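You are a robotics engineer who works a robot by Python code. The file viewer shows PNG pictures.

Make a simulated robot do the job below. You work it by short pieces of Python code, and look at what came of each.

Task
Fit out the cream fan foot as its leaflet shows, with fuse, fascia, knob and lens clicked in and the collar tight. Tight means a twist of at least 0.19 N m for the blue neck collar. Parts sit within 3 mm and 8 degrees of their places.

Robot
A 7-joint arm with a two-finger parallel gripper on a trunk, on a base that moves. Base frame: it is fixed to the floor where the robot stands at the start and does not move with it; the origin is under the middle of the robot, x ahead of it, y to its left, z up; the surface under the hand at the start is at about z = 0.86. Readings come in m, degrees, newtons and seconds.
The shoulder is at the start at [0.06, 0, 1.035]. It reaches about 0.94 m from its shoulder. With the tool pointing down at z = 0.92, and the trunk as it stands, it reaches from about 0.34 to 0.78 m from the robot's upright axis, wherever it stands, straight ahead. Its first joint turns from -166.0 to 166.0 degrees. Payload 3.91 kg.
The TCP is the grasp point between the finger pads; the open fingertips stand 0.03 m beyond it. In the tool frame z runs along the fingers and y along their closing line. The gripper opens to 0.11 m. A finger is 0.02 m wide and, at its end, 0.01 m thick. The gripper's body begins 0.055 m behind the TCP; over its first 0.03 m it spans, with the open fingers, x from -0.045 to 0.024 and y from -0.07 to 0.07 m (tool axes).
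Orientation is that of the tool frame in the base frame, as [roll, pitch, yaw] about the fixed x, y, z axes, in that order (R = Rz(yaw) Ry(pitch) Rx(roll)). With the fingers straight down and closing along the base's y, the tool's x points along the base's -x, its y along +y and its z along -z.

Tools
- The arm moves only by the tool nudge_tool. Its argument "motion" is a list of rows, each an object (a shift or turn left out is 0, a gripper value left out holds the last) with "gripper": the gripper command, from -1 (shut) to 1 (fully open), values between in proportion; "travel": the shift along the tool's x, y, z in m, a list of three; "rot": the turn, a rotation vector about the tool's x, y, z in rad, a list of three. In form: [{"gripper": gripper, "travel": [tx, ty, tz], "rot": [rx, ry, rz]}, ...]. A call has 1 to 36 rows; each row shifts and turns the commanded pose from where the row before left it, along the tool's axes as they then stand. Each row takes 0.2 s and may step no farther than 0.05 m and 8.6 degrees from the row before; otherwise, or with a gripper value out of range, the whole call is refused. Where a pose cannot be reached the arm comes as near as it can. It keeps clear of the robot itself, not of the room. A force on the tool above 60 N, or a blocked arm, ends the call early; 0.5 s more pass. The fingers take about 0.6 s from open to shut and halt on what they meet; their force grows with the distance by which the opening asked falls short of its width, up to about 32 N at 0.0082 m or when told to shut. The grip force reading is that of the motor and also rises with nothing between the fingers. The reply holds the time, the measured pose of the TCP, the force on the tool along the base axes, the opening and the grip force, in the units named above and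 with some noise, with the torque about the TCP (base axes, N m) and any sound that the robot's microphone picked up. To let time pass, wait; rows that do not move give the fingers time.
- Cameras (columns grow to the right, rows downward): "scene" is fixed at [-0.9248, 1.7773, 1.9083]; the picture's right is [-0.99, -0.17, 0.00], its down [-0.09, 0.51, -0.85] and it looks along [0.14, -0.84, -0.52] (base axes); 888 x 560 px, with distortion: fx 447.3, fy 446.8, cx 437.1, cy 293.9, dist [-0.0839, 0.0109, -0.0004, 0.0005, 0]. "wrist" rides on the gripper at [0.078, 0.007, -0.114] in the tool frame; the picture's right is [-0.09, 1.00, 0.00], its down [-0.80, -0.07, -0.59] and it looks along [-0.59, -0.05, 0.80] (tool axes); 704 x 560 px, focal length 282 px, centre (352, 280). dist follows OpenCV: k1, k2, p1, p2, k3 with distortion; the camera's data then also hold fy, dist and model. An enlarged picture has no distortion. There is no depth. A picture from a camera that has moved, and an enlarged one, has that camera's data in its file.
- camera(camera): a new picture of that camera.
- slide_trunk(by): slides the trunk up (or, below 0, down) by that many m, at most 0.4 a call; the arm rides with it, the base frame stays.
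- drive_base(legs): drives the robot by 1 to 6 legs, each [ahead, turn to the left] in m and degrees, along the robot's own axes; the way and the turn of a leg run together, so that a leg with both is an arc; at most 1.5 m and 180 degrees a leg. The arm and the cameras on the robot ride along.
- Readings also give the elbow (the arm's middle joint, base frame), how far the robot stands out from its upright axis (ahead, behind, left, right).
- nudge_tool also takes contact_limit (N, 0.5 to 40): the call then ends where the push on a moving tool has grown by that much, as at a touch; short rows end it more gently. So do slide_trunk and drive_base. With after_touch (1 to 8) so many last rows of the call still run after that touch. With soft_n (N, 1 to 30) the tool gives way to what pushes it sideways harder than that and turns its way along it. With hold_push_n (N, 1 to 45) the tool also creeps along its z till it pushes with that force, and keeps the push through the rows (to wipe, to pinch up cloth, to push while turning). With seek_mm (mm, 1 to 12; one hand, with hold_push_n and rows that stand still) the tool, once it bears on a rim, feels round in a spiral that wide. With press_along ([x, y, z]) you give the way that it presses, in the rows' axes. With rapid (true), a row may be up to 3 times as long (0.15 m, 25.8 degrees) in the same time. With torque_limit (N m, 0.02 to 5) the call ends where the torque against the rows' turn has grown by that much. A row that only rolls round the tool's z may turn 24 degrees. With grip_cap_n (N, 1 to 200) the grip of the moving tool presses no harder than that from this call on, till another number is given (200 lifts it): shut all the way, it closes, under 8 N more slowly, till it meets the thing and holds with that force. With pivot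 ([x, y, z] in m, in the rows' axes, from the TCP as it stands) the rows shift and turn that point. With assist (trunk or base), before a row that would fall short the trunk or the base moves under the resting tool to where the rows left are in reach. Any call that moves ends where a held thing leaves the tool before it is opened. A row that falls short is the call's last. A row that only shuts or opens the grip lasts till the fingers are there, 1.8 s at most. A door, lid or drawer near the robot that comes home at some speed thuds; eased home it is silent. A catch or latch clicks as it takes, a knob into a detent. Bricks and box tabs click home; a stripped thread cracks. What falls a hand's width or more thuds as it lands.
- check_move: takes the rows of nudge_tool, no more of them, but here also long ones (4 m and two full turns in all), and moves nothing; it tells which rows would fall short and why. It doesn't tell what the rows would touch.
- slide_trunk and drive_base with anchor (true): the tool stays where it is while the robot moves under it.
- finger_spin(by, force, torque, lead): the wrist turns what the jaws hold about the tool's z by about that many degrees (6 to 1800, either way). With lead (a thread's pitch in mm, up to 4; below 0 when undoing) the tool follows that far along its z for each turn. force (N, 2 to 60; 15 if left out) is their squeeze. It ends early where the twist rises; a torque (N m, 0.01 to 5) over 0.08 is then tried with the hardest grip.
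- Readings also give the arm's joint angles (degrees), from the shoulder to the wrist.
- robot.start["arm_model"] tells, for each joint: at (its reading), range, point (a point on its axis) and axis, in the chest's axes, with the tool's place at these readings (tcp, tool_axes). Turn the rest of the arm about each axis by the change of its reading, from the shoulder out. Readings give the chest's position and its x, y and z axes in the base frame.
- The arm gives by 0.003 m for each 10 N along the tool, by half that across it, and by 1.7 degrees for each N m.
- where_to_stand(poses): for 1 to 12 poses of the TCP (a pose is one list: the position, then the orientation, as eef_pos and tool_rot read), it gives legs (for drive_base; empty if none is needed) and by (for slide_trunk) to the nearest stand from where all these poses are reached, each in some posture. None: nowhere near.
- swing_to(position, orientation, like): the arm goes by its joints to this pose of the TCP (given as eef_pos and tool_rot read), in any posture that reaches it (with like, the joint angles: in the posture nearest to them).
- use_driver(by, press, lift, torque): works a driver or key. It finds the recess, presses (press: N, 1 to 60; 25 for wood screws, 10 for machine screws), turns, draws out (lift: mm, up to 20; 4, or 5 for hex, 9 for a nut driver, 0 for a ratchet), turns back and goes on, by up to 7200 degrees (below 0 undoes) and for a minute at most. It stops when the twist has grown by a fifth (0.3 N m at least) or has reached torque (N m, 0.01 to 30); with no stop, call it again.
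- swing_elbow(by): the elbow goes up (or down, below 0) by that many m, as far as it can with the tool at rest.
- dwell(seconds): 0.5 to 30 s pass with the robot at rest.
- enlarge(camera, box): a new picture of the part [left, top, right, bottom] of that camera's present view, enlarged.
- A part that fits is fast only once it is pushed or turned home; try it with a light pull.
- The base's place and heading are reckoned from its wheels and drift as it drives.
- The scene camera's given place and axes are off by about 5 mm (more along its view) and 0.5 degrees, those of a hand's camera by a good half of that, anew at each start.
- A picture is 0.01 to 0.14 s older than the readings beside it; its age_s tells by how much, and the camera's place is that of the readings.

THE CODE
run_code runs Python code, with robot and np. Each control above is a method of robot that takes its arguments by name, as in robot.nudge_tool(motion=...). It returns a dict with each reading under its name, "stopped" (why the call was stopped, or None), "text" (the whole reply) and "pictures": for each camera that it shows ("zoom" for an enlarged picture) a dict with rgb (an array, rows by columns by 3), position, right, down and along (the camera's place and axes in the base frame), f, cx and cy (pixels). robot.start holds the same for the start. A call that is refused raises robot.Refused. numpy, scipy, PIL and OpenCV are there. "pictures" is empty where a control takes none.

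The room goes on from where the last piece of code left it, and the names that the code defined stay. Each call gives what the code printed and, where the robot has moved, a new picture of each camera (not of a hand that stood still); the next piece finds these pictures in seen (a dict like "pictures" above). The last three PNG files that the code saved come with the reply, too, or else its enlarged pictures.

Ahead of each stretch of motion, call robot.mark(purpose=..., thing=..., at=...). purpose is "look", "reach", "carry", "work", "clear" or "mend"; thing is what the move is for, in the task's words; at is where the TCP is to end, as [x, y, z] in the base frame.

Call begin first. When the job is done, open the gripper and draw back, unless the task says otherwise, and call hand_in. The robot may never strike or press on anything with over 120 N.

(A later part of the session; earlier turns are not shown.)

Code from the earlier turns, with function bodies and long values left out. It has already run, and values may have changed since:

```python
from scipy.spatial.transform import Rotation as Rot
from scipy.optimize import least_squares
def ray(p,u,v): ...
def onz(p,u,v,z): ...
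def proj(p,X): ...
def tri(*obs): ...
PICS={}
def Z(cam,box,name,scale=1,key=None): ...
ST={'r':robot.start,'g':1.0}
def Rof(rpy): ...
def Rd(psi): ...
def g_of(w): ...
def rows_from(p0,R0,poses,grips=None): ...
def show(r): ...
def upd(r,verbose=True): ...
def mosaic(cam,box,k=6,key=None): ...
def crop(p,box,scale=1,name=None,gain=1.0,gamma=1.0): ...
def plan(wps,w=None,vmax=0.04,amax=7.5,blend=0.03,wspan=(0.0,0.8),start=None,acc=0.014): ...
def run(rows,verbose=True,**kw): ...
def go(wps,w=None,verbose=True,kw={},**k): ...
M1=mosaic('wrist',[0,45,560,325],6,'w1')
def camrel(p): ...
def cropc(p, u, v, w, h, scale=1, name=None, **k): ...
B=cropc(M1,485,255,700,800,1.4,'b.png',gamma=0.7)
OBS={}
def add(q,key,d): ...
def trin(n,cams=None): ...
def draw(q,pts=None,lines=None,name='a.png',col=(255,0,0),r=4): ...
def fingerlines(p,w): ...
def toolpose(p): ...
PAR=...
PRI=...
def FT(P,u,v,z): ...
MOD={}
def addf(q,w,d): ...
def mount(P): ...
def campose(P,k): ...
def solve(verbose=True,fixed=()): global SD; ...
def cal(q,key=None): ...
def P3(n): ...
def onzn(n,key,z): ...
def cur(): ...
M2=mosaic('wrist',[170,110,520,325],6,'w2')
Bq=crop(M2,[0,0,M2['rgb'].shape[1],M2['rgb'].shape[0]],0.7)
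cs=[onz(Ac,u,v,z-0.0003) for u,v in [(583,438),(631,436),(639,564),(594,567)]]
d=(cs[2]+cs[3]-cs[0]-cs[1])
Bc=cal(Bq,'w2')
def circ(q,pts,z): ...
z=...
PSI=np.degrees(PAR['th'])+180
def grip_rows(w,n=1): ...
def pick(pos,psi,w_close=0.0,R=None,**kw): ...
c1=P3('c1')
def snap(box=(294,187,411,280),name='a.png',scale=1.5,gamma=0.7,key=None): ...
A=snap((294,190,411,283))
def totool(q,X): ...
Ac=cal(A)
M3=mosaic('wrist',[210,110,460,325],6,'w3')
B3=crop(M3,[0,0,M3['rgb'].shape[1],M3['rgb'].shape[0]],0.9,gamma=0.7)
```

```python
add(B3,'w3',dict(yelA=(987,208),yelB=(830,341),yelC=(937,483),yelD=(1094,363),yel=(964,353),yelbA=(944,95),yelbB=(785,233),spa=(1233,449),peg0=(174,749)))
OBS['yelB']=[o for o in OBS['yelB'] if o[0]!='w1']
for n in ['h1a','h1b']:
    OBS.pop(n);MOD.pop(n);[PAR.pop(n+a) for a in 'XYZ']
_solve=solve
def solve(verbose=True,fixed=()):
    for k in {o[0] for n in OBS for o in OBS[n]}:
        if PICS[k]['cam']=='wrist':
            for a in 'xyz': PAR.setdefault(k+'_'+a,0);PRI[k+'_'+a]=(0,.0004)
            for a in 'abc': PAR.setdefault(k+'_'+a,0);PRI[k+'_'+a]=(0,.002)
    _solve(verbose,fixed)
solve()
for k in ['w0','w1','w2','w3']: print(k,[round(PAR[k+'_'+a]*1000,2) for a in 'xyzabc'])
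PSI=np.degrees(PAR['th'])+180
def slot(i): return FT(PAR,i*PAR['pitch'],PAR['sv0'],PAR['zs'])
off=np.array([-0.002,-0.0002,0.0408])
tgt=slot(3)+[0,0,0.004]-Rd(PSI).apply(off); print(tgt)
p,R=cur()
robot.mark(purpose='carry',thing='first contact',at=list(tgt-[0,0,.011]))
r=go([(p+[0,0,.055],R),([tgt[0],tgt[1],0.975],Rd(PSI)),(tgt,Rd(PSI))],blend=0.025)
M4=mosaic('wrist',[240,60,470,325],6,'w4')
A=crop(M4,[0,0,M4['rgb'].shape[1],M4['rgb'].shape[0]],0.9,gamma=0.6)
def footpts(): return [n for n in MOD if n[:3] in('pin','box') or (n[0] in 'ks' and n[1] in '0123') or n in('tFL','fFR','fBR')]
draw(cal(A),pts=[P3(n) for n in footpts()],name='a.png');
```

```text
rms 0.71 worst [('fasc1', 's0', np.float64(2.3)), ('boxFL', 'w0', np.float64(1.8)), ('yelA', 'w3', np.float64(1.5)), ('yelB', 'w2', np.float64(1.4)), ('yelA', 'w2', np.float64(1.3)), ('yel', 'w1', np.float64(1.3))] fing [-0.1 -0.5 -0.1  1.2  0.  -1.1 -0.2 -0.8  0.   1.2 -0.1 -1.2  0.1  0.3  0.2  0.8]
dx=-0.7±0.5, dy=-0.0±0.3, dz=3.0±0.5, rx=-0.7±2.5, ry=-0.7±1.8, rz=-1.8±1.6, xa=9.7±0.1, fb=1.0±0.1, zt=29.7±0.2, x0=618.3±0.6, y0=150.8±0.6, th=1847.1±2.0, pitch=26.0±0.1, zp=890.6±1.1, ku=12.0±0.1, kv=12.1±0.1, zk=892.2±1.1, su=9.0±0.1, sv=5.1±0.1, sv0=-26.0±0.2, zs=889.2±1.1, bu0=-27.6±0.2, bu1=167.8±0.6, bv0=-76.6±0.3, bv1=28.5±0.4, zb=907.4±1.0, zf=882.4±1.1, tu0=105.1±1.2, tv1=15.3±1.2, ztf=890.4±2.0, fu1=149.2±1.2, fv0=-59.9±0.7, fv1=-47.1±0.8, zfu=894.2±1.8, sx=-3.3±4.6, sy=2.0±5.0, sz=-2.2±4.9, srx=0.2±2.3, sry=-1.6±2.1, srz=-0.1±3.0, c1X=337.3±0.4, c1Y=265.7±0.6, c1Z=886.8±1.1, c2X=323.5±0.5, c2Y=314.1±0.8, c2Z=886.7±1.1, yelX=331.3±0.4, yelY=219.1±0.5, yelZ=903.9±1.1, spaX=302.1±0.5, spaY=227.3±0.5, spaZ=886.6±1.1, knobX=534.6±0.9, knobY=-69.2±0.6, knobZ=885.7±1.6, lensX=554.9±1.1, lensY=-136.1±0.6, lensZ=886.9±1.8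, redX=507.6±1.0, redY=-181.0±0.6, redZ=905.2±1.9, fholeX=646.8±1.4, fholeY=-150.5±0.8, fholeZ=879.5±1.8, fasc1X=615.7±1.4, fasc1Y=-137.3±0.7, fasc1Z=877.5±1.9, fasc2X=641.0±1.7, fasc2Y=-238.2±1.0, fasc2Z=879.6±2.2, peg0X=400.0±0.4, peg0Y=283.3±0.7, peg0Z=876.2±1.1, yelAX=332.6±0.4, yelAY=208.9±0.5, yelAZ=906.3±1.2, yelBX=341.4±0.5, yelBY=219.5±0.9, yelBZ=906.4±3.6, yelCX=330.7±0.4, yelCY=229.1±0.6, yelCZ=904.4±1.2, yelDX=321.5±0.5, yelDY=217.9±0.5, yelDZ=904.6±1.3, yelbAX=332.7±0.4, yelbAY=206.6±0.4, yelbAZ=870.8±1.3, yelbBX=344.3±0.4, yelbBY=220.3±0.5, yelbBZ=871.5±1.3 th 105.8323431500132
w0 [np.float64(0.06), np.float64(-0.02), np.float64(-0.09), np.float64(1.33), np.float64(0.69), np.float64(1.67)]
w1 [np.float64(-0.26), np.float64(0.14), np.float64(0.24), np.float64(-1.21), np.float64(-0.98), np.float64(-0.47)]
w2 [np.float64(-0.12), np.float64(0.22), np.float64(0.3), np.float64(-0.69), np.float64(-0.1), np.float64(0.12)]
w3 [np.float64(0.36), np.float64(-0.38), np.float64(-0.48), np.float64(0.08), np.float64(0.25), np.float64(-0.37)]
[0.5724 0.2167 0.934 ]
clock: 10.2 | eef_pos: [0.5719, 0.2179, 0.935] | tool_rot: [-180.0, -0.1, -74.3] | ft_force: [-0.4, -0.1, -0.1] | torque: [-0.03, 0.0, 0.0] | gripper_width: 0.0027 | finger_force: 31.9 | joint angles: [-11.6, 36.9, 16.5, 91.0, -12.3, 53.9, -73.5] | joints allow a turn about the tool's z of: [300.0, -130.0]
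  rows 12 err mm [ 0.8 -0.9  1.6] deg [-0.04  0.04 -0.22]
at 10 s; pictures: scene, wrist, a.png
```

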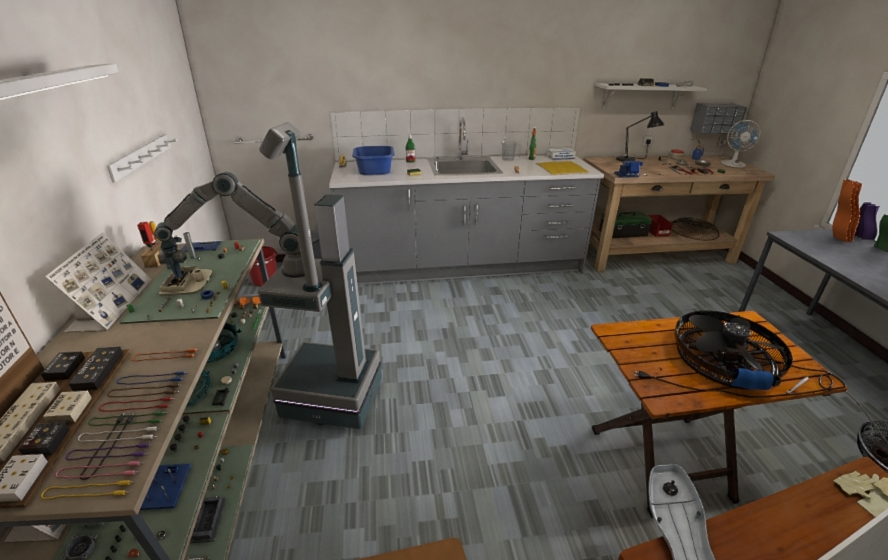

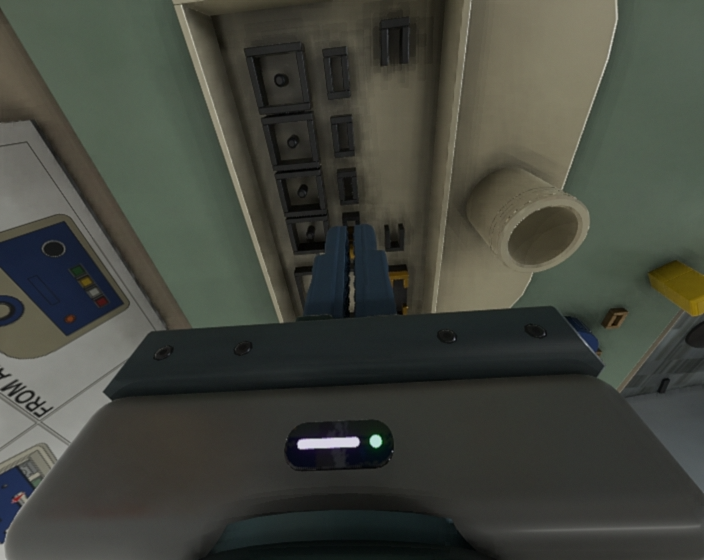

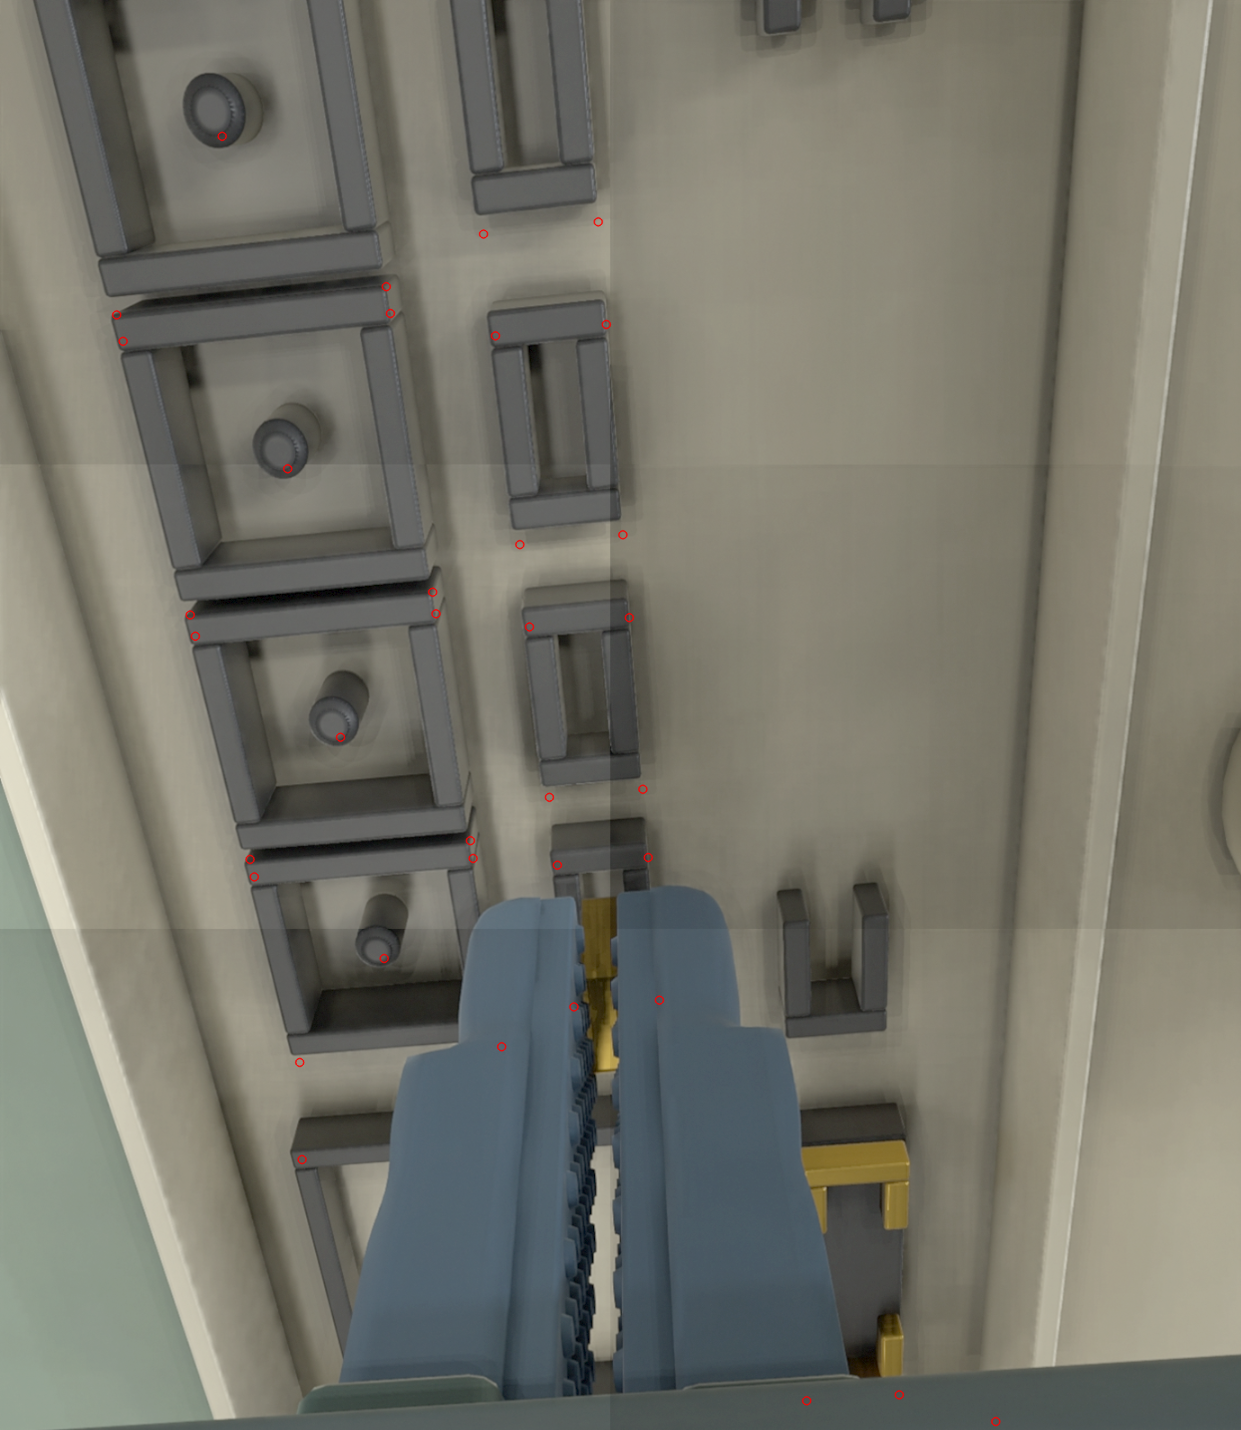

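```python
add(A,'w4',dict(pin0=(210,107),pin1=(277,448),pin2=(332,722),pin3=(376,948),k0FR=(107,296),k0BR=(382,268),k1FL=(112,319),k1BL=(385,291),k1FR=(181,600),k1BR=(429,576),k2FL=(186,620),k2BL=(433,596),k2FR=(242,848),k2BR=(466,829),k3FL=(246,865),k3BL=(470,846),k3FR=(292,1054),
 s0FR=(476,215),s0BR=(596,202),s1FL=(488,316),s1BL=(605,304),s1FR=(513,529),s1BR=(620,518),s2FL=(522,610),s2BL=(628,601),s2FR=(543,785),s2BR=(640,776),s3FL=(551,852),s3BL=(646,844),tFL=(291,1151)))
solve()
def truetool(k):
    o,R=campose(PAR,k);t,Rm=mount(PAR);Rt=R*Rm.inv();return o-Rt.apply(t),Rt
# dead reckoning of the commanded pose
mv=[((np.array([.4411,-.1781,1.1606]),Rd(180)),(np.array([.49,.16,1.05]),Rd(270))),
    (toolpose(M1),(np.array([.3383,.2659,.935]),Rd(285.738))),
    (toolpose(M2),(np.array([.3376,.2660,.9104]),Rd(285.575))),
    (toolpose(M3),(tgt,Rd(PSI)))]
dp,dR=np.array([.4417,-.1777,1.1612]),Rd(180)
for i,((p0,R0),(p1,R1)) in enumerate(mv):
    dp=dp+dR.apply(R0.inv().apply(p1-p0)); dR=dR*R0.inv()*R1
    k=f'w{i+1}';e,R=toolpose(PICS[k]);et,Rt=truetool(k)
    print(k,'DR',dp,dR.as_euler('xyz',degrees=True),'\n   rep',e,R.as_euler('xyz',degrees=True),'\n   fit',et,Rt.as_euler('xyz',degrees=True),'\n   eef',PICS[k]['eef'],PICS[k]['rot'])
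def toolray(q,u,v):
    t,Rm=mount(PAR); return t,Rm.apply([(u-q['cx'])/q['f'],(v-q['cy'])/q['f'],1])
def tool_at_z(q,u,v,z):
    t,d=toolray(q,u,v); return t+d*(z-t[2])/d[2]
for z in [.0239,.0249,.0259]:
    print(z,tool_at_z(A,600,898,z+.016),tool_at_z(A,602,979,z),tool_at_z(A,606,1070,z))
et,Rt=truetool('w4'); print('slot in tool',Rt.inv().apply(slot(3)-et))
```

```text
rms 0.8 worst [('pin0', 'w4', np.float64(3.3)), ('fasc1', 's0', np.float64(2.3)), ('pin1', 'w4', np.float64(2.2)), ('boxFL', 'w0', np.float64(1.9)), ('k0BR', 'w1', np.float64(1.6)), ('yelA', 'w3', np.float64(1.5))] fing [-0.1 -0.4 -0.1  1.1  0.1 -0.8 -0.1 -1.   0.1  1.4  0.1 -1.4  0.2  0.3  0.2  0.7]
dx=-0.8±0.4, dy=0.0±0.3, dz=3.0±0.5, rx=-0.3±2.2, ry=-1.2±1.7, rz=-0.9±1.5, xa=9.7±0.1, fb=1.0±0.1, zt=29.7±0.2, x0=618.5±0.4, y0=150.0±0.5, th=1845.3±1.7, pitch=26.0±0.1, zp=891.1±0.8, ku=12.0±0.1, kv=12.2±0.1, zk=892.6±0.8, su=9.1±0.0, sv=5.2±0.0, sv0=-26.0±0.1, zs=889.6±0.8, bu0=-27.6±0.2, bu1=167.7±0.5, bv0=-76.6±0.3, bv1=28.6±0.4, zb=907.8±0.8, zf=882.8±0.9, tu0=105.7±0.7, tv1=16.1±0.5, ztf=889.8±1.3, fu1=149.1±1.1, fv0=-59.8±0.7, fv1=-47.1±0.7, zfu=894.6±1.6, sx=-2.8±4.3, sy=2.1±4.9, sz=-4.2±5.0, srx=-0.2±2.3, sry=-1.7±2.1, srz=2.5±2.9, c1X=337.5±0.4, c1Y=265.6±0.6, c1Z=886.8±1.0, c2X=323.8±0.4, c2Y=314.0±0.8, c2Z=886.6±1.0, yelX=331.4±0.4, yelY=219.0±0.5, yelZ=903.8±1.0, spaX=302.2±0.5, spaY=227.3±0.5, spaZ=886.5±1.0, knobX=534.5±0.8, knobY=-69.5±0.6, knobZ=885.9±1.5, lensX=554.7±1.0, lensY=-136.4±0.6, lensZ=887.2±1.7, redX=507.4±0.9, redY=-181.3±0.6, redZ=905.4±1.8, fholeX=646.4±1.3, fholeY=-150.9±0.7, fholeZ=880.0±1.7, fasc1X=615.4±1.3, fasc1Y=-137.7±0.7, fasc1Z=877.9±1.7, fasc2X=640.5±1.6, fasc2Y=-238.6±0.9, fasc2Z=880.0±2.0, peg0X=400.3±0.4, peg0Y=283.3±0.7, peg0Z=875.8±1.1, yelAX=332.7±0.4, yelAY=208.8±0.4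, yelAZ=906.2±1.1, yelBX=341.5±0.5, yelBY=219.5±0.9, yelBZ=906.3±3.6, yelCX=330.9±0.4, yelCY=229.1±0.5, yelCZ=904.2±1.2, yelDX=321.6±0.5, yelDY=217.9±0.5, yelDZ=904.5±1.3, yelbAX=332.8±0.4, yelbAY=206.6±0.4, yelbAZ=870.6±1.2, yelbBX=344.4±0.4, yelbBY=220.2±0.5, yelbBZ=871.2±1.2 th 105.72765551873545
w1 DR [0.4906 0.1604 1.0506] [-180.    0.  -90.] 
   rep [0.4916 0.1612 1.05  ] [179.9477   0.0979 -90.1251] 
   fit [0.4914 0.1609 1.0507] [179.9049   0.1125 -90.155 ] 
   eef [0.4904 0.1604 1.0496] [-179.9    0.2  -90. ]
w2 DR [0.3372 0.2646 0.9353] [-179.9764   -0.1084  -74.1369] 
   rep [0.3382 0.266  0.9352] [-179.7745   -0.1219  -74.3159] 
   fit [0.3383 0.2662 0.9354] [-179.8031   -0.1207  -74.33  ] 
   eef [0.3357 0.2666 0.9349] [-179.8   -0.1  -74.4]
w3 DR [0.3365 0.2645 0.9105] [179.798    0.0131 -74.2465] 
   rep [0.3374 0.2649 0.9107] [179.7489  -0.0183 -74.3347] 
   fit [0.3379 0.2644 0.9102] [179.7546  -0.0361 -74.3145] 
   eef [0.3367 0.2638 0.9099] [179.7  -0.2 -74.3]
w4 DR [0.5716 0.2167 0.9339] [-179.9507    0.0313  -74.0794] 
   rep [0.5732 0.2159 0.9357] [179.9518  -0.0294 -74.3902] 
   fit [0.5728 0.2166 0.9354] [179.9059   0.0177 -74.3486] 
   eef [0.5719 0.2179 0.935 ] [-180.    -0.1  -74.3]
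0.0239 [ 0.0046 -0.0001  0.0399] [0.0035 0.     0.0239] [-0.0072 -0.0005  0.0239]
0.0249 [ 0.0042 -0.0002  0.0409] [ 0.0029 -0.      0.0249] [-0.0078 -0.0005  0.0249]
0.0259 [ 0.0037 -0.0002  0.0419] [ 0.0024 -0.0001  0.0259] [-0.0085 -0.0006  0.0259]
slot in tool [-0.0014 -0.      0.0458]
at 10 s; pictures: none, as the robot has not moved
```

```python
def insert(dx,dy,dz,first=0.003,step=0.002,limit=4,rot=None,**kw):
    n=int(np.ceil((dz-first)/step))
    r0={'travel':[dx,dy,first]}
    if rot is not None: r0['rot']=[float(x) for x in rot]
    rows=[r0]+[{'travel':[0,0,(dz-first)/n]}]*n
    p0,R0=cur()
    r=run(rows,contact_limit=limit,**kw); p,R=cur(); print('  went (tool, mm)',np.round(R0.inv().apply(p-p0)*1000,1),'at',p); return r
r=insert(0.0004,0.0002,0.0128)
A=snap((294,190,411,283))
```

```text
clock: 11.6 | eef_pos: [0.5724, 0.2169, 0.9226] | tool_rot: [-180.0, 0.0, -74.3] | ft_force: [0.5, 0.5, 1.5] | torque: [0.04, -0.05, 0.01] | gripper_width: 0.0027 | finger_force: 32.0 | joint angles: [-11.6, 37.9, 16.3, 91.6, -12.6, 52.2, -73.4] | joints allow a turn about the tool's z of: [300.0, -130.0]
  went (tool, mm) [-0.3  0.2 13.1] at [0.5729 0.2161 0.9225]
at 12 s; pictures: scene, wrist, a.png
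```

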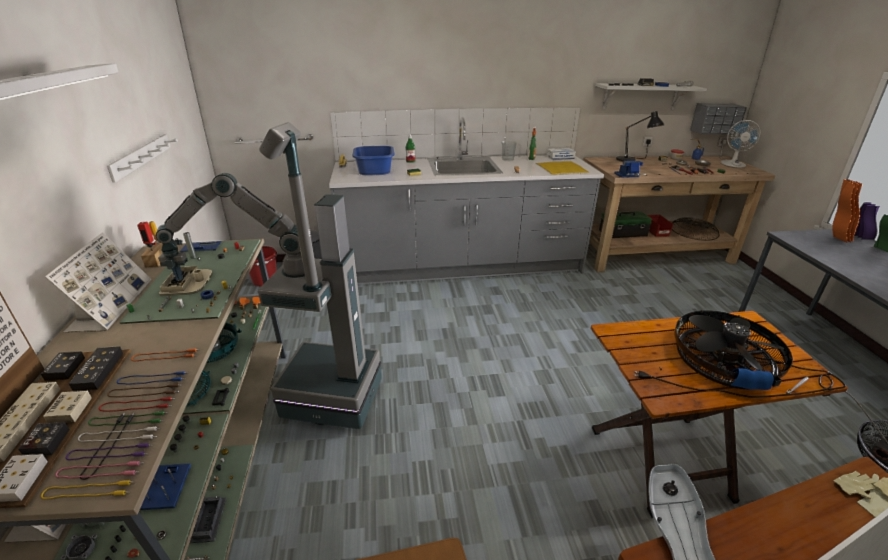

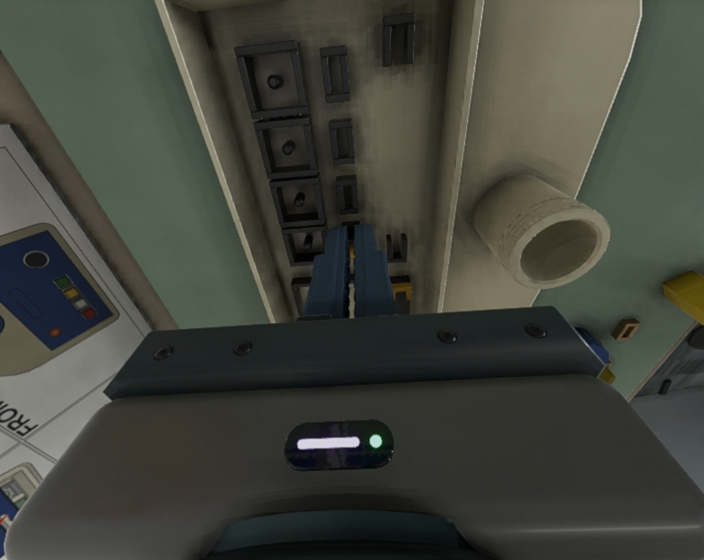

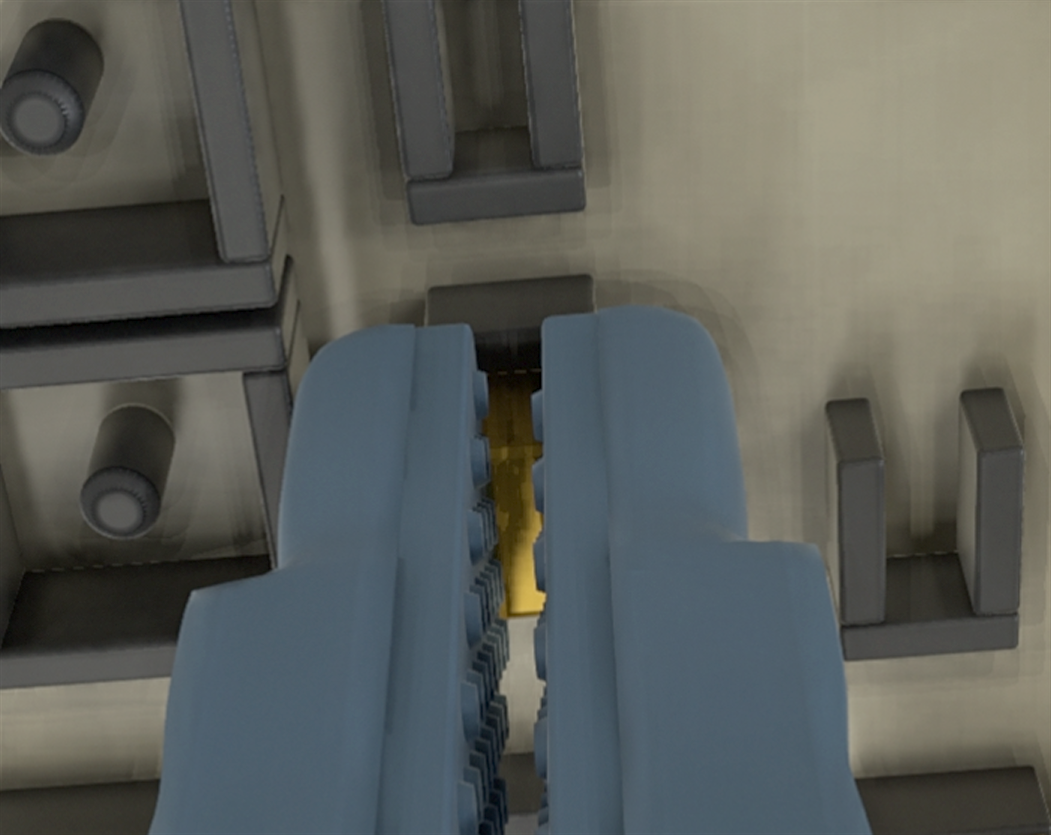

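```python
def locfit(q,d,sp=0.001,sr=0.002,model=None):
    e0,R0=toolpose(q); t,Rm=mount(PAR)
    X=np.array([(model or {}).get(n) if model and n in model else P3(n) for n in d]); uv=np.array(list(d.values()),float)
    xy=(uv-[q['cx'],q['cy']])/q['f']
    def f(x):
        e=e0+x[:3];R=R0*Rot.from_rotvec(x[3:]); D=(R*Rm).inv().apply(X-e-R.apply(t))
        return np.r_[((D[:,:2]/D[:,2:]-xy)/0.0012).ravel(),x[:3]/sp,x[3:]/sr]
    s=least_squares(f,np.zeros(6),x_scale=.001,loss='soft_l1',f_scale=2)
    print('locfit shift',np.round(s.x*1000,1),'res',np.round(np.hypot(*f(s.x)[:-6].reshape(-1,2).T),1))
    return e0+s.x[:3],R0*Rot.from_rotvec(s.x[3:])
def release_go(w_open,wps,w=None,**k):
    g=ST['g']; ST['g']=g_of(w_open)
    rows,poses=plan(wps,w,**k); ST['g']=g
    r=run([{'gripper':g_of(w_open)}]+rows); p,R=cur(); print('  err mm',np.round((p-poses[-1][0])*1000,1)); return r
def view(u=352,v=225,w=110,h=88,scale=1.3,name='a.png',gamma=0.65,key=None):
    p=mosaic('wrist',[u-w/2,v-h/2,u+w/2,v+h/2],6,key)
    return crop(p,[0,0,p['rgb'].shape[1],p['rgb'].shape[0]],scale,name,gamma=gamma)
ZC=0.8866
c2=P3('c2'); p,R=cur()
robot.mark(purpose='reach',thing='second contact',at=[c2[0],c2[1],0.911])
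r=release_go(0.0075,[(p+[0,0,.053],R),([c2[0],c2[1],0.975],Rd(PSI)),([c2[0],c2[1],0.932],Rd(PSI))],w=0.012,wspan=(0.3,0.7),blend=0.025)
A=view()
```

```text
clock: 14.9 | eef_pos: [0.3217, 0.3132, 0.9297] | tool_rot: [179.7, 0.0, -73.8] | ft_force: [0.0, 0.1, -1.2] | torque: [-0.01, 0.02, 0.0] | gripper_width: 0.0119 | finger_force: 0.1 | joint angles: [-31.8, 20.1, 21.3, 121.7, -11.0, 40.4, -45.8] | joints allow a turn about the tool's z of: [290.0, -170.0]
  err mm [-0.6 -0.1 -2.1]
at 15 s; pictures: scene, wrist, a.png
```

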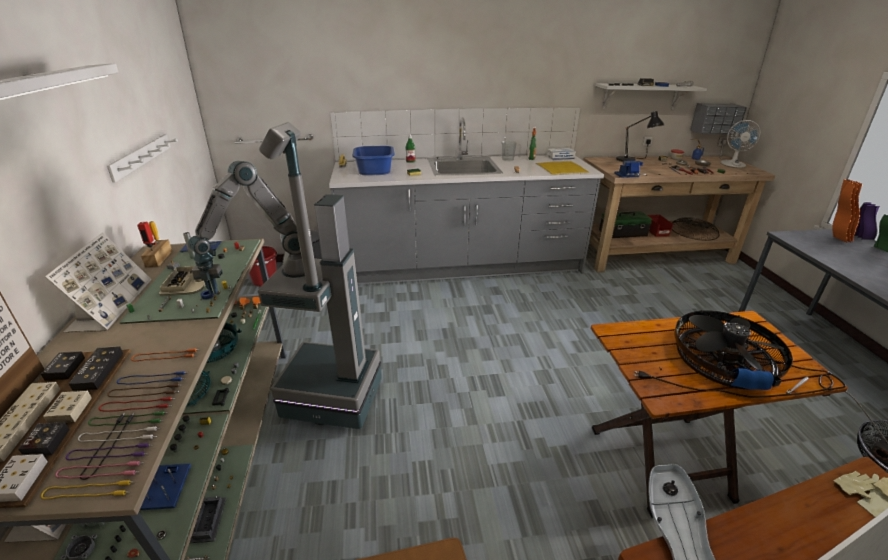

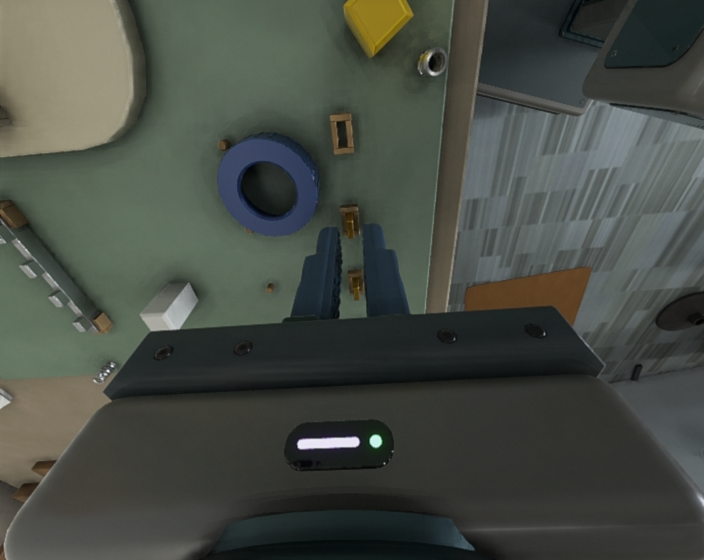

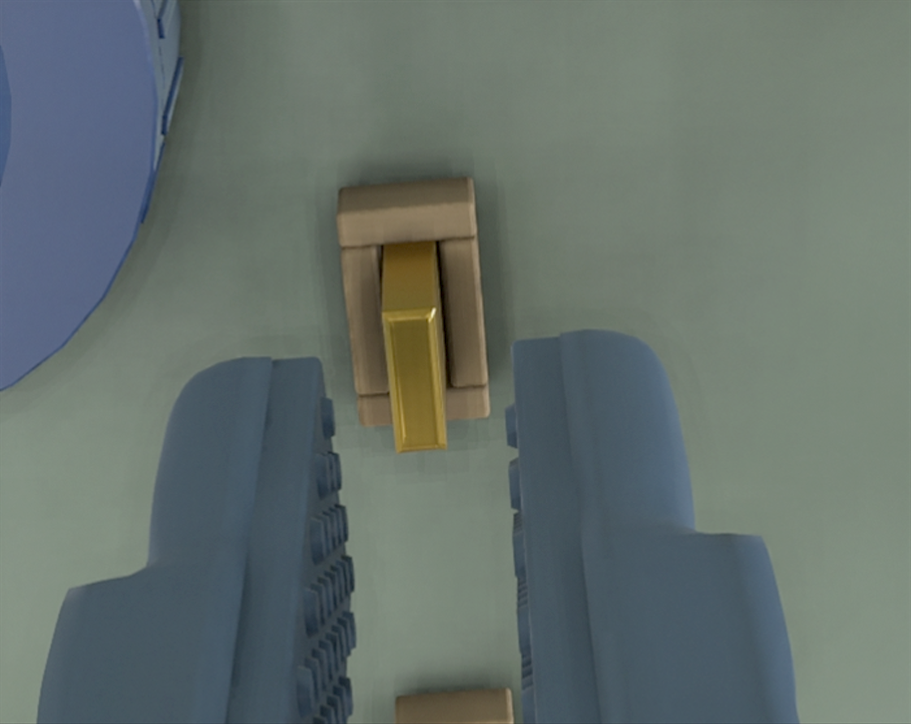

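```python
dp=dp+dR.apply([0.0004,0.0002,0.0128])
p1,R1=np.array([c2[0],c2[1],0.932]),Rd(PSI)
dp=dp+dR.apply(R.inv().apply(p1-p)); dR=dR*R.inv()*R1
e,Rr=cur(); print('DR',dp,dR.as_euler('xyz',degrees=True),'rep',e,Rr.as_euler('xyz',degrees=True))
def intool(q,pts,z):
    e,R=toolpose(q); out=[]
    t,Rm=mount(PAR)
    for u,v in pts:
        t,d=toolray(q,u,v); o=e+R.apply(t); D=R.apply(d); X=o+D*(z-o[2])/D[2]; out.append(R.inv().apply(X-e))
    return np.array(out)
X=intool(A,[(383,313),(440,309),(447,449),(396,452)],ZC-.0003); print(X*1000,X.mean(0)*1000)
M5=mosaic('wrist',[0,120,330,400],6,'w5')
B5=crop(M5,[0,0,M5['rgb'].shape[1],M5['rgb'].shape[0]],0.7,'a.png',gamma=0.7)
```

```text
DR [0.322  0.3133 0.9308] [179.9136  -0.0488 -73.9327] rep [0.3232 0.3139 0.9299] [179.7512  -0.1111 -73.942 ]
[[ 6.4248 -2.9319 43.6213]
 [ 6.3671  1.3962 43.64  ]
 [-5.5051  0.9491 43.615 ]
 [-5.4121 -3.082  43.5977]] [ 0.4687 -0.9171 43.6185]
at 15 s; pictures: a.png
```

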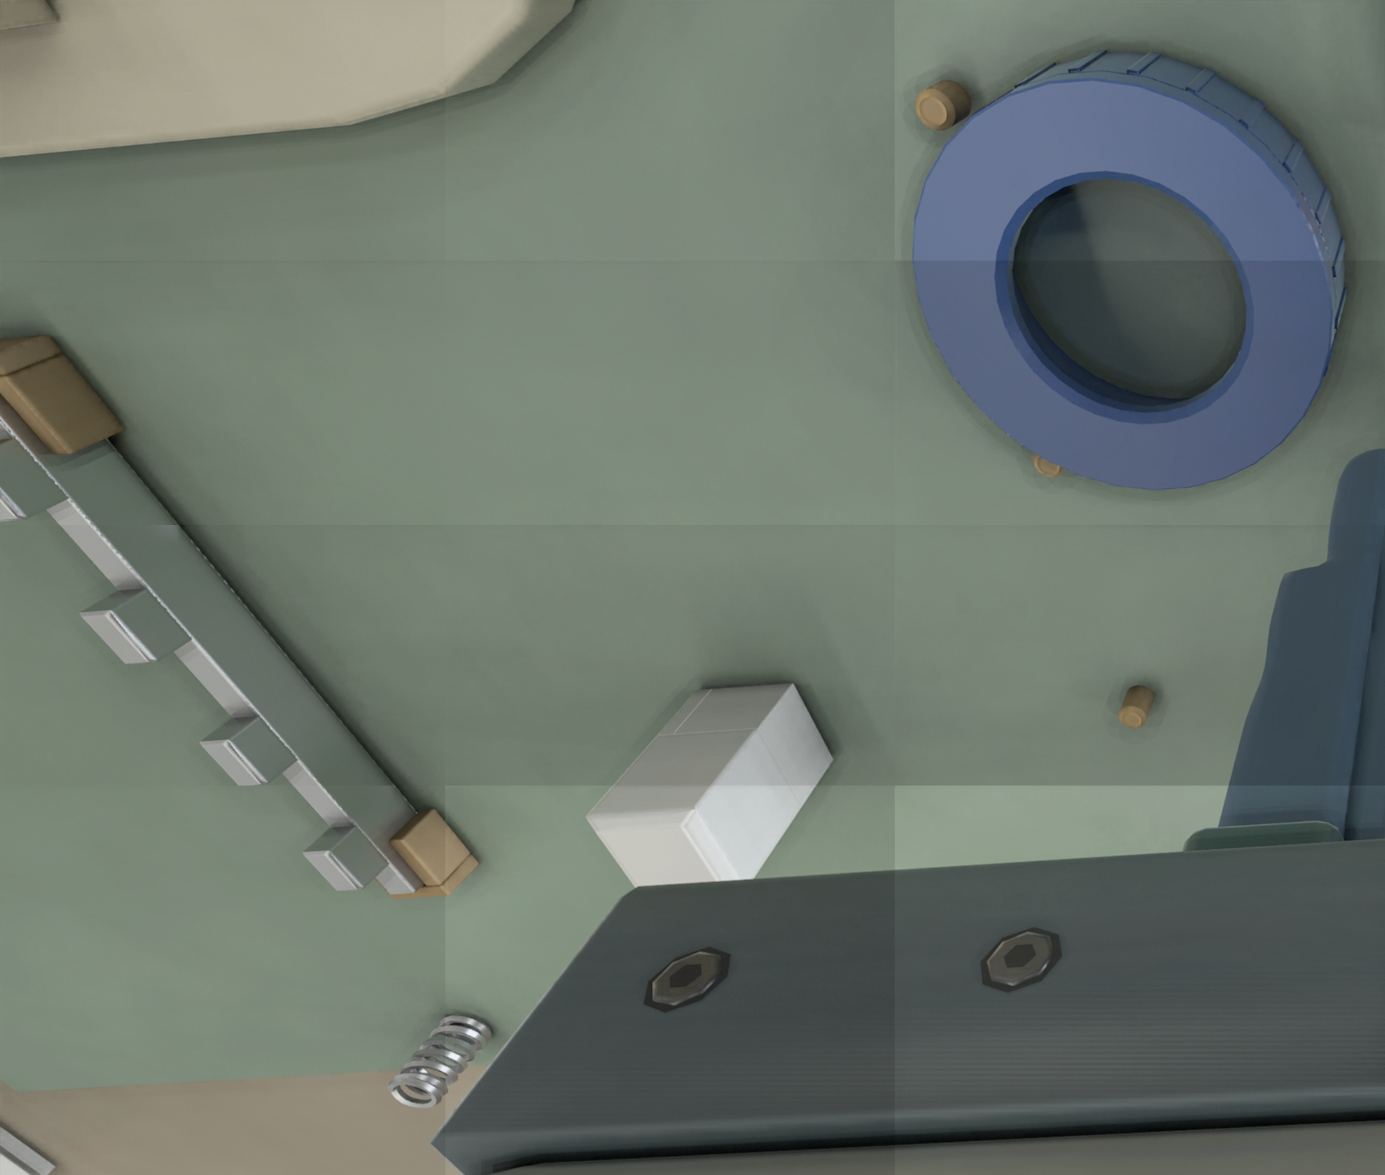

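```python
add(B5,'w5',dict(peg0=(935,107),peg1=(1047,465),peg2=(1132,716),spc=(416,1089)))
add(A,'w5',dict(c2=(416.5,381)))
DR={'p':dp+[.0012,.0005,.0002],'R':dR}
def rep():
    p=ST['r'].get('pictures',{}).get('wrist')
    if p is None: p=robot.camera(camera='wrist')['pictures']['wrist']
    return toolpose(p)
def cur(): return DR['p'].copy(),DR['R']
def run(rows,verbose=True,**kw):
    r=robot.nudge_tool(motion=rows,**kw)
    for row in rows:
        if 'gripper' in row: ST['g']=row['gripper']
        DR['p']=DR['p']+DR['R'].apply(row.get('travel',[0,0,0])); DR['R']=DR['R']*Rot.from_rotvec(row.get('rot',[0,0,0]))
    upd(r,verbose); e,R=rep()
    print('  rep-DR mm',np.round((e-DR['p'])*1000,1),'deg',np.round(np.degrees((R*DR['R'].inv()).as_rotvec()),2),'rep',e)
    if r['stopped'] or any(k in kw for k in('hold_push_n','soft_n','seek_mm')) or np.linalg.norm(e-DR['p'])>0.004:
        DR['p']=e; print('  DR reset')
        if np.degrees((R*DR['R'].inv()).magnitude())>0.8: DR['R']=R
    return r
_mosaic=mosaic
def mosaic(cam,box,k=6,key=None):
    p=_mosaic(cam,box,k,key); p['DR']=cur(); return p
def tpick(dx,dy,dz,yaw=0,w_close=0.0,**kw):
    p,R=cur(); return pick(p+R.apply([dx,dy,dz]),None,w_close,R=R*Rot.from_rotvec([0,0,np.radians(yaw)]),**kw)
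r=tpick(0.0003,-0.0007,0.0192)
assert 0.002<r['gripper_width']<0.004
off=np.array([0,-0.0002,0.0408])
tgt=slot(2)+[0,0,0.004]-Rd(PSI).apply(off)
p,R=cur()
robot.mark(purpose='carry',thing='second contact',at=list(tgt-[0,0,.011]))
r=go([(p+[0,0,.055],R),([tgt[0],tgt[1],0.975],Rd(PSI)),(tgt,Rd(PSI))],blend=0.025)
A=view(340,200,110,176,1.1,key='w6')
```

```text
clock: 16.0 | eef_pos: [0.3234, 0.3126, 0.9117] | tool_rot: [179.7, 0.0, -73.8] | ft_force: [1.0, -0.9, 0.2] | mean force: [-0.03, -0.18, -0.06] | torque: [0.0, -0.02, 0.01] | gripper_width: 0.003 | finger_force: 32.0 | joint angles: [-32.5, 22.3, 20.4, 122.6, -12.5, 37.3, -44.6] | joints allow a turn about the tool's z of: [290.0, -170.0]
  rep-DR mm [ 1.2 -1.4 -1.6] deg [ 0.03  0.05 -0.1 ] rep [0.3252 0.3123 0.9102]
  at [0.324  0.3137 0.9118] [179.9136  -0.0488 -73.9327]
clock: 19.0 | eef_pos: [0.5789, 0.1925, 0.9333] | tool_rot: [179.9, -0.1, -74.3] | ft_force: [0.5, 0.8, -0.7] | torque: [0.02, 0.01, 0.04] | gripper_width: 0.003 | finger_force: 31.9 | joint angles: [-9.3, 36.6, 15.7, 91.7, -11.7, 53.3, -76.5] | joints allow a turn about the tool's z of: [300.0, -130.0]
  rep-DR mm [ 0.8 -2.1 -1.4] deg [-0.05 -0.11 -0.26] rep [0.58   0.1908 0.933 ]
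  rows 13 err mm [ 0. -0.  0.] deg [-0. -0. -0.]
at 19 s; pictures: scene, wrist, a.png
```

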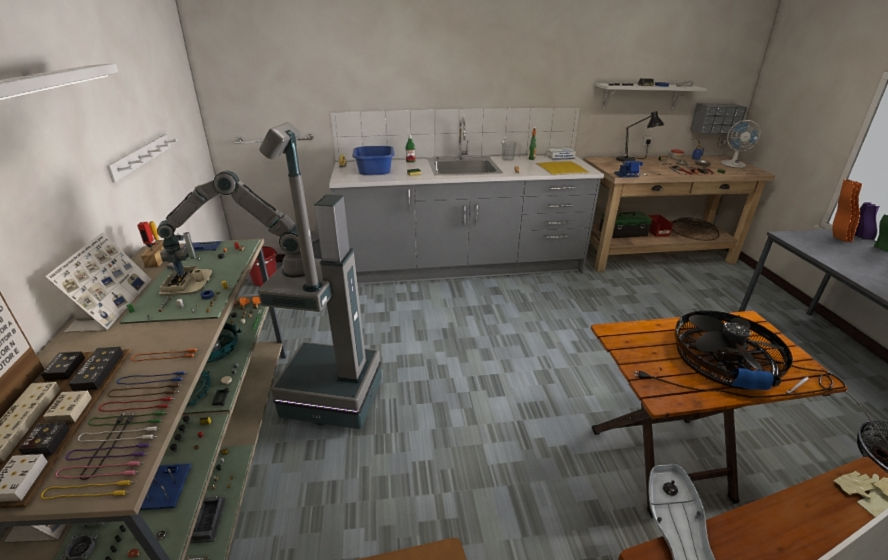

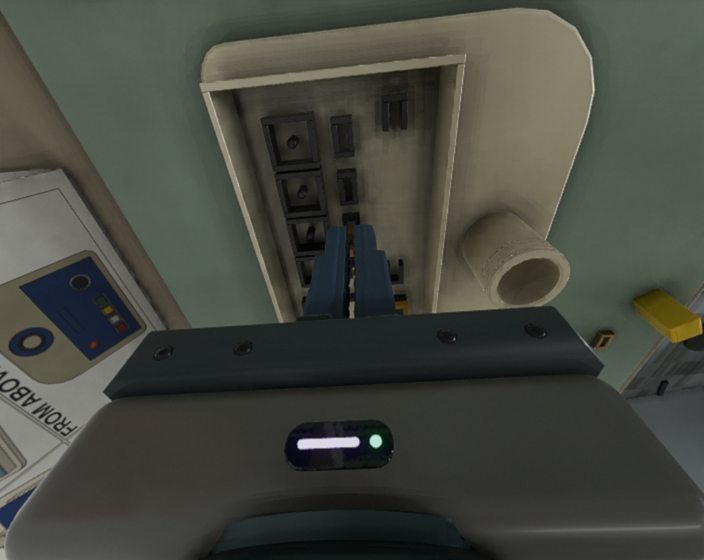

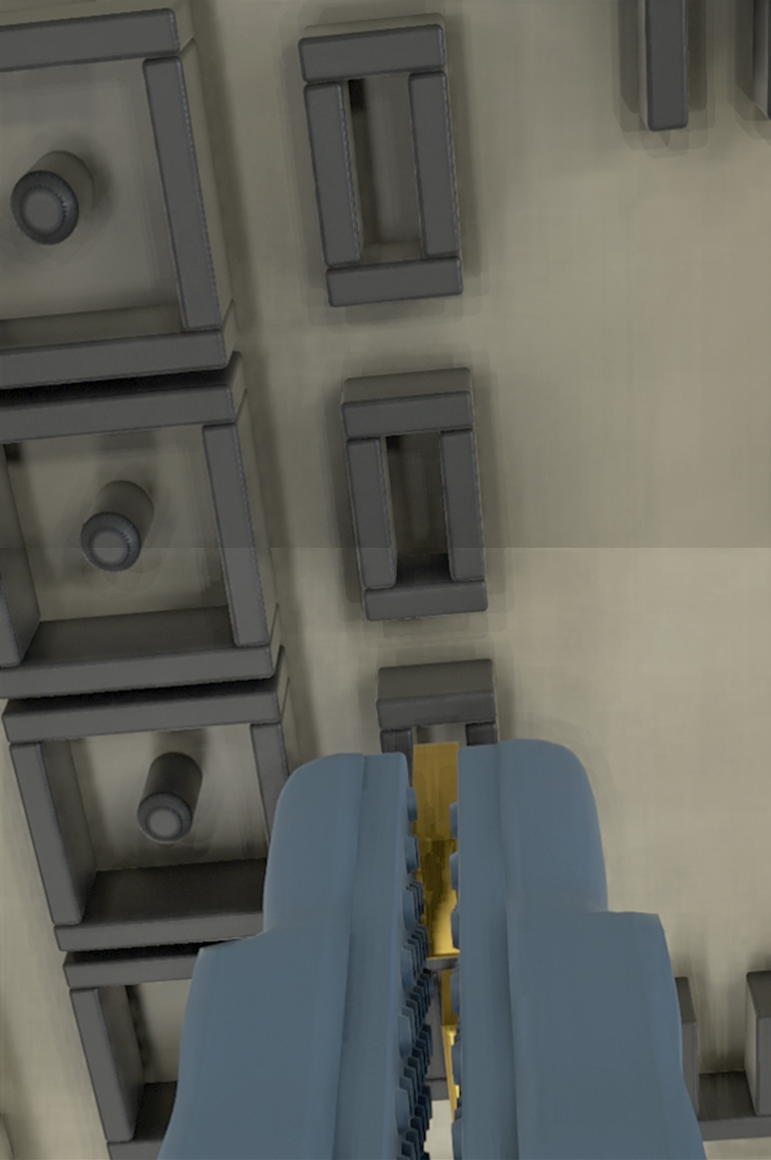

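```python
d6=dict(pin0=(43,208),pin1=(108,544),pin2=(164,820),s0FL=(299,40),s0BL=(443,26),s0FR=(331,307),s0BR=(462,294),s1FL=(342,403),s1BL=(473,393),s1FR=(367,620),s1BR=(487,610),s2FL=(377,700),s2BL=(495,692),k0BR=(226,367),k1BL=(232,386),k1BR=(271,676),k2BL=(278,694),k2FL=(3,715),k2FR=(59,950),k3FL=(64,965))
add(A,'w6',d6)
e,R=locfit(A,d6,0.002,0.003); print('fit',e,R.as_euler('xyz',degrees=True),'DR',cur()[0])
print('slot in tool',R.inv().apply(slot(2)-e)*1000)
for z in [.0239,.0249,.0259]:
    print(z,tool_at_z(A,436,743,z+.016)*1000,tool_at_z(A,438,840,z)*1000,tool_at_z(A,442,956,z)*1000)
```

```text
locfit shift [-0.2  1.1  1.   0.  -0.7 -0.5] res [0.2 0.9 0.3 0.6 0.4 1.2 1.  1.1 1.  0.5 0.4 1.3 0.6 1.6 1.4 1.4 0.9 0.9 0.4 0.5]
fit [0.5798 0.1919 0.9341] [-179.9049   -0.0345  -74.4001] DR [0.5792 0.1929 0.9344]
slot in tool [-1.1485  0.1498 44.4323]
0.0239 [ 5.7296 -0.0405 39.9   ] [ 4.7073  0.087  23.9   ] [-6.3539 -0.5522 23.9   ]
0.0249 [ 5.2585 -0.0861 40.9   ] [ 4.173   0.0371 24.9   ] [-6.97   -0.6069 24.9   ]
0.0259 [ 4.7875 -0.1316 41.9   ] [ 3.6386 -0.0129 25.9   ] [-7.5862 -0.6616 25.9   ]
at 19 s; pictures: none, as the robot has not moved
```

```python
def insert(dx,dy,dz,first=0.002,step=0.002,limit=4,rot=None,**kw):
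    n=int(np.ceil((dz-first)/step))
    r0={'travel':[dx,dy,first]}
    if rot is not None: r0['rot']=[float(x) for x in rot]
    rows=[r0]+[{'travel':[0,0,(dz-first)/n]}]*n
    p0,R0=rep()
    r=run(rows,contact_limit=limit,**kw); p,R=rep(); r['went']=R0.inv().apply(p-p0); print('  went (tool, mm)',np.round(r['went']*1000,1)); return r
r=insert(-0.0003,0.00035,0.0114)
assert r['stopped'] is None and r['ft_force'][2]<5
c3=onzn('c3','s0',ZC); d=P3('c2')-onzn('c2','s0',ZC); c3=c3+[d[0],d[1],0]; print(c3)
p,R=cur()
robot.mark(purpose='reach',thing='third contact',at=[c3[0],c3[1],0.911])
r=release_go(0.0075,[(p+[0,0,.053],R),([c3[0],c3[1],0.975],Rd(PSI)),([c3[0],c3[1],0.931],Rd(PSI))],w=0.012,wspan=(0.3,0.7),blend=0.025)
A=view(key='w7')
```

```text
clock: 20.7 | eef_pos: [0.5792, 0.193, 0.9218] | tool_rot: [-179.8, -0.1, -74.3] | ft_force: [1.9, 2.5, 1.9] | torque: [0.07, -0.08, 0.01] | gripper_width: 0.003 | finger_force: 32.5 | joint angles: [-9.4, 37.3, 15.6, 92.5, -12.0, 51.6, -76.2] | joints allow a turn about the tool's z of: [300.0, -130.0]
  rep-DR mm [ 0.1 -1.1 -0.4] deg [ 0.18 -0.2  -0.2 ] rep [0.5789 0.192  0.9226]
  went (tool, mm) [-1.5  0.8 10.4]
[0.3101 0.362  0.8866]
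clock: 24.0 | eef_pos: [0.309, 0.3619, 0.9289] | tool_rot: [179.8, 0.3, -74.4] | ft_force: [-0.5, -0.4, 0.1] | torque: [-0.03, -0.01, 0.02] | gripper_width: 0.0117 | finger_force: 0.0 | joint angles: [-36.1, 23.9, 23.1, 116.3, -13.2, 42.4, -38.3] | joints allow a turn about the tool's z of: [280.0, -180.0]
  rep-DR mm [-1.1 -0.6 -1.1] deg [ 0.23  0.27 -0.3 ] rep [0.309  0.3613 0.9299]
  err mm [0. 0. 0.]
at 24 s; pictures: scene, wrist, a.png
```

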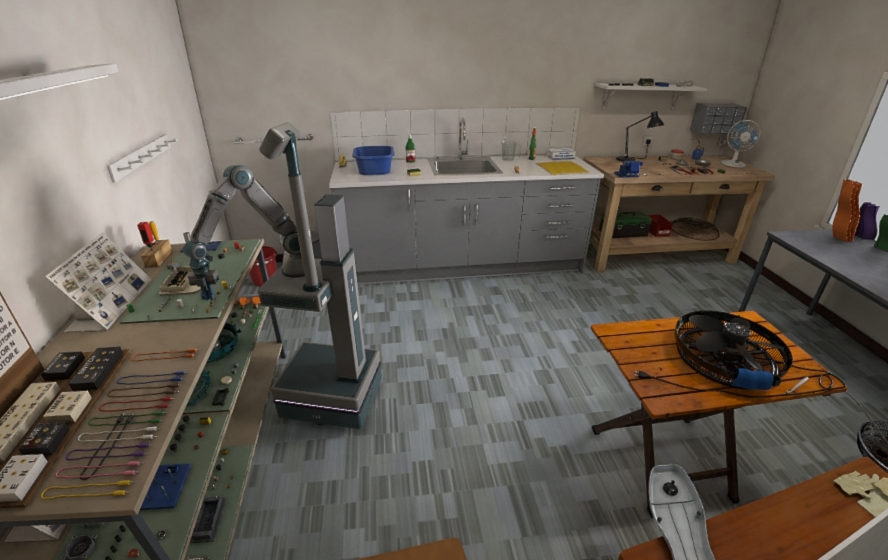

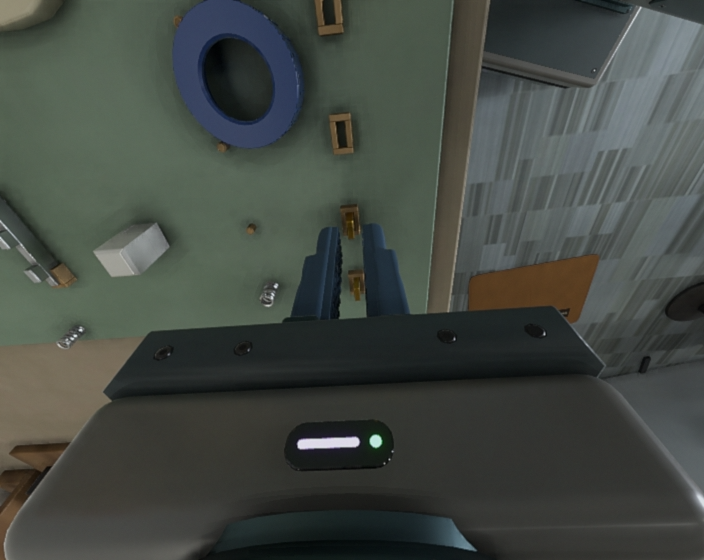

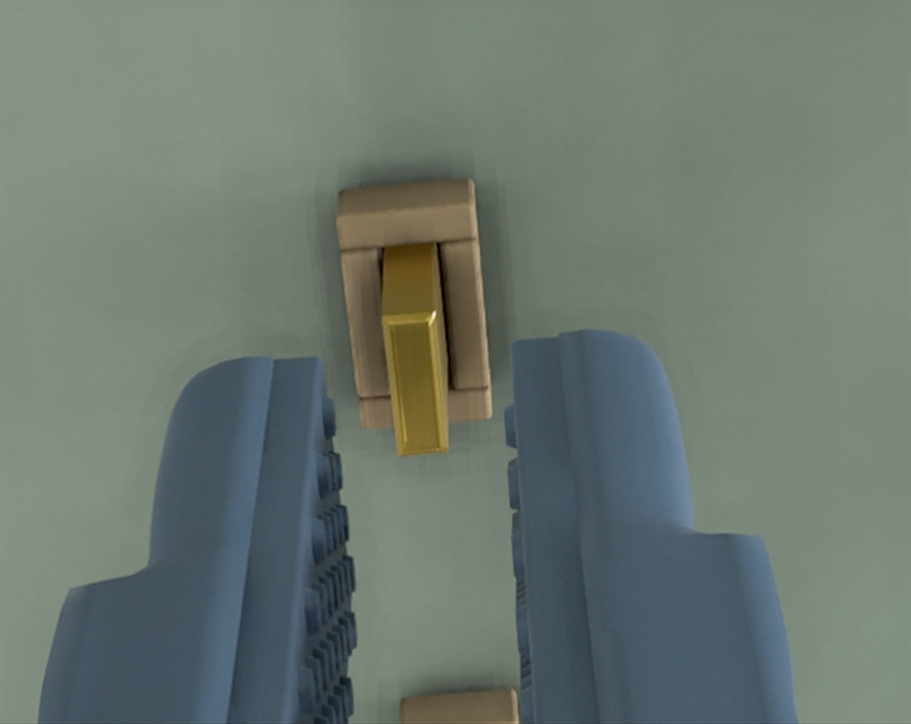

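```python
add(A,'w7',dict(c3=(417.5,384)))
M7=mosaic('wrist',[0,130,300,360],6,'w7b')
B7=crop(M7,[0,0,M7['rgb'].shape[1],M7['rgb'].shape[0]],0.7,'b.png',gamma=0.7)
r=tpick(0.0001,-0.0006,0.0192)
assert 0.002<r['gripper_width']<0.004
tgt=slot(1)+[0,0,0.004]-Rd(PSI).apply(off)+Rd(PSI).apply([-.0003,.0001,0])
p,R=cur()
robot.mark(purpose='carry',thing='third contact',at=list(tgt-[0,0,.011]))
r=go([(p+[0,0,.055],R),([tgt[0],tgt[1],0.975],Rd(PSI)),(tgt,Rd(PSI))],blend=0.025)
A=view(340,200,110,176,1.1,key='w8')
```

```text
clock: 25.5 | eef_pos: [0.3107, 0.3618, 0.9102] | tool_rot: [179.8, 0.3, -74.4] | ft_force: [-0.8, -0.6, 0.6] | mean force: [-0.06, -0.14, 0.28] | torque: [0.04, -0.01, -0.02] | gripper_width: 0.0029 | finger_force: 32.5 | joint angles: [-36.8, 25.9, 22.3, 116.9, -14.6, 39.8, -37.3] | joints allow a turn about the tool's z of: [280.0, -180.0]
  rep-DR mm [ 0.7 -1.7 -1.2] deg [ 0.21  0.19 -0.36] rep [0.3114 0.3603 0.9106]
  at [0.3107 0.3621 0.9118] [-180.        0.      -74.1677]
clock: 28.7 | eef_pos: [0.5851, 0.1681, 0.9329] | tool_rot: [179.8, 0.3, -74.4] | ft_force: [-0.4, -0.1, -0.4] | torque: [-0.02, 0.01, 0.02] | gripper_width: 0.0029 | finger_force: 32.1 | joint angles: [-6.9, 36.5, 15.3, 92.1, -11.1, 53.0, -79.5] | joints allow a turn about the tool's z of: [300.0, -130.0]
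  rep-DR mm [ 0.  -0.6 -2.2] deg [ 0.18  0.17 -0.26] rep [0.5861 0.1675 0.9322]
  rows 14 err mm [ 0. -0.  0.] deg [ 0.  0. -0.]
at 29 s; pictures: scene, wrist, b.png, a.png
```

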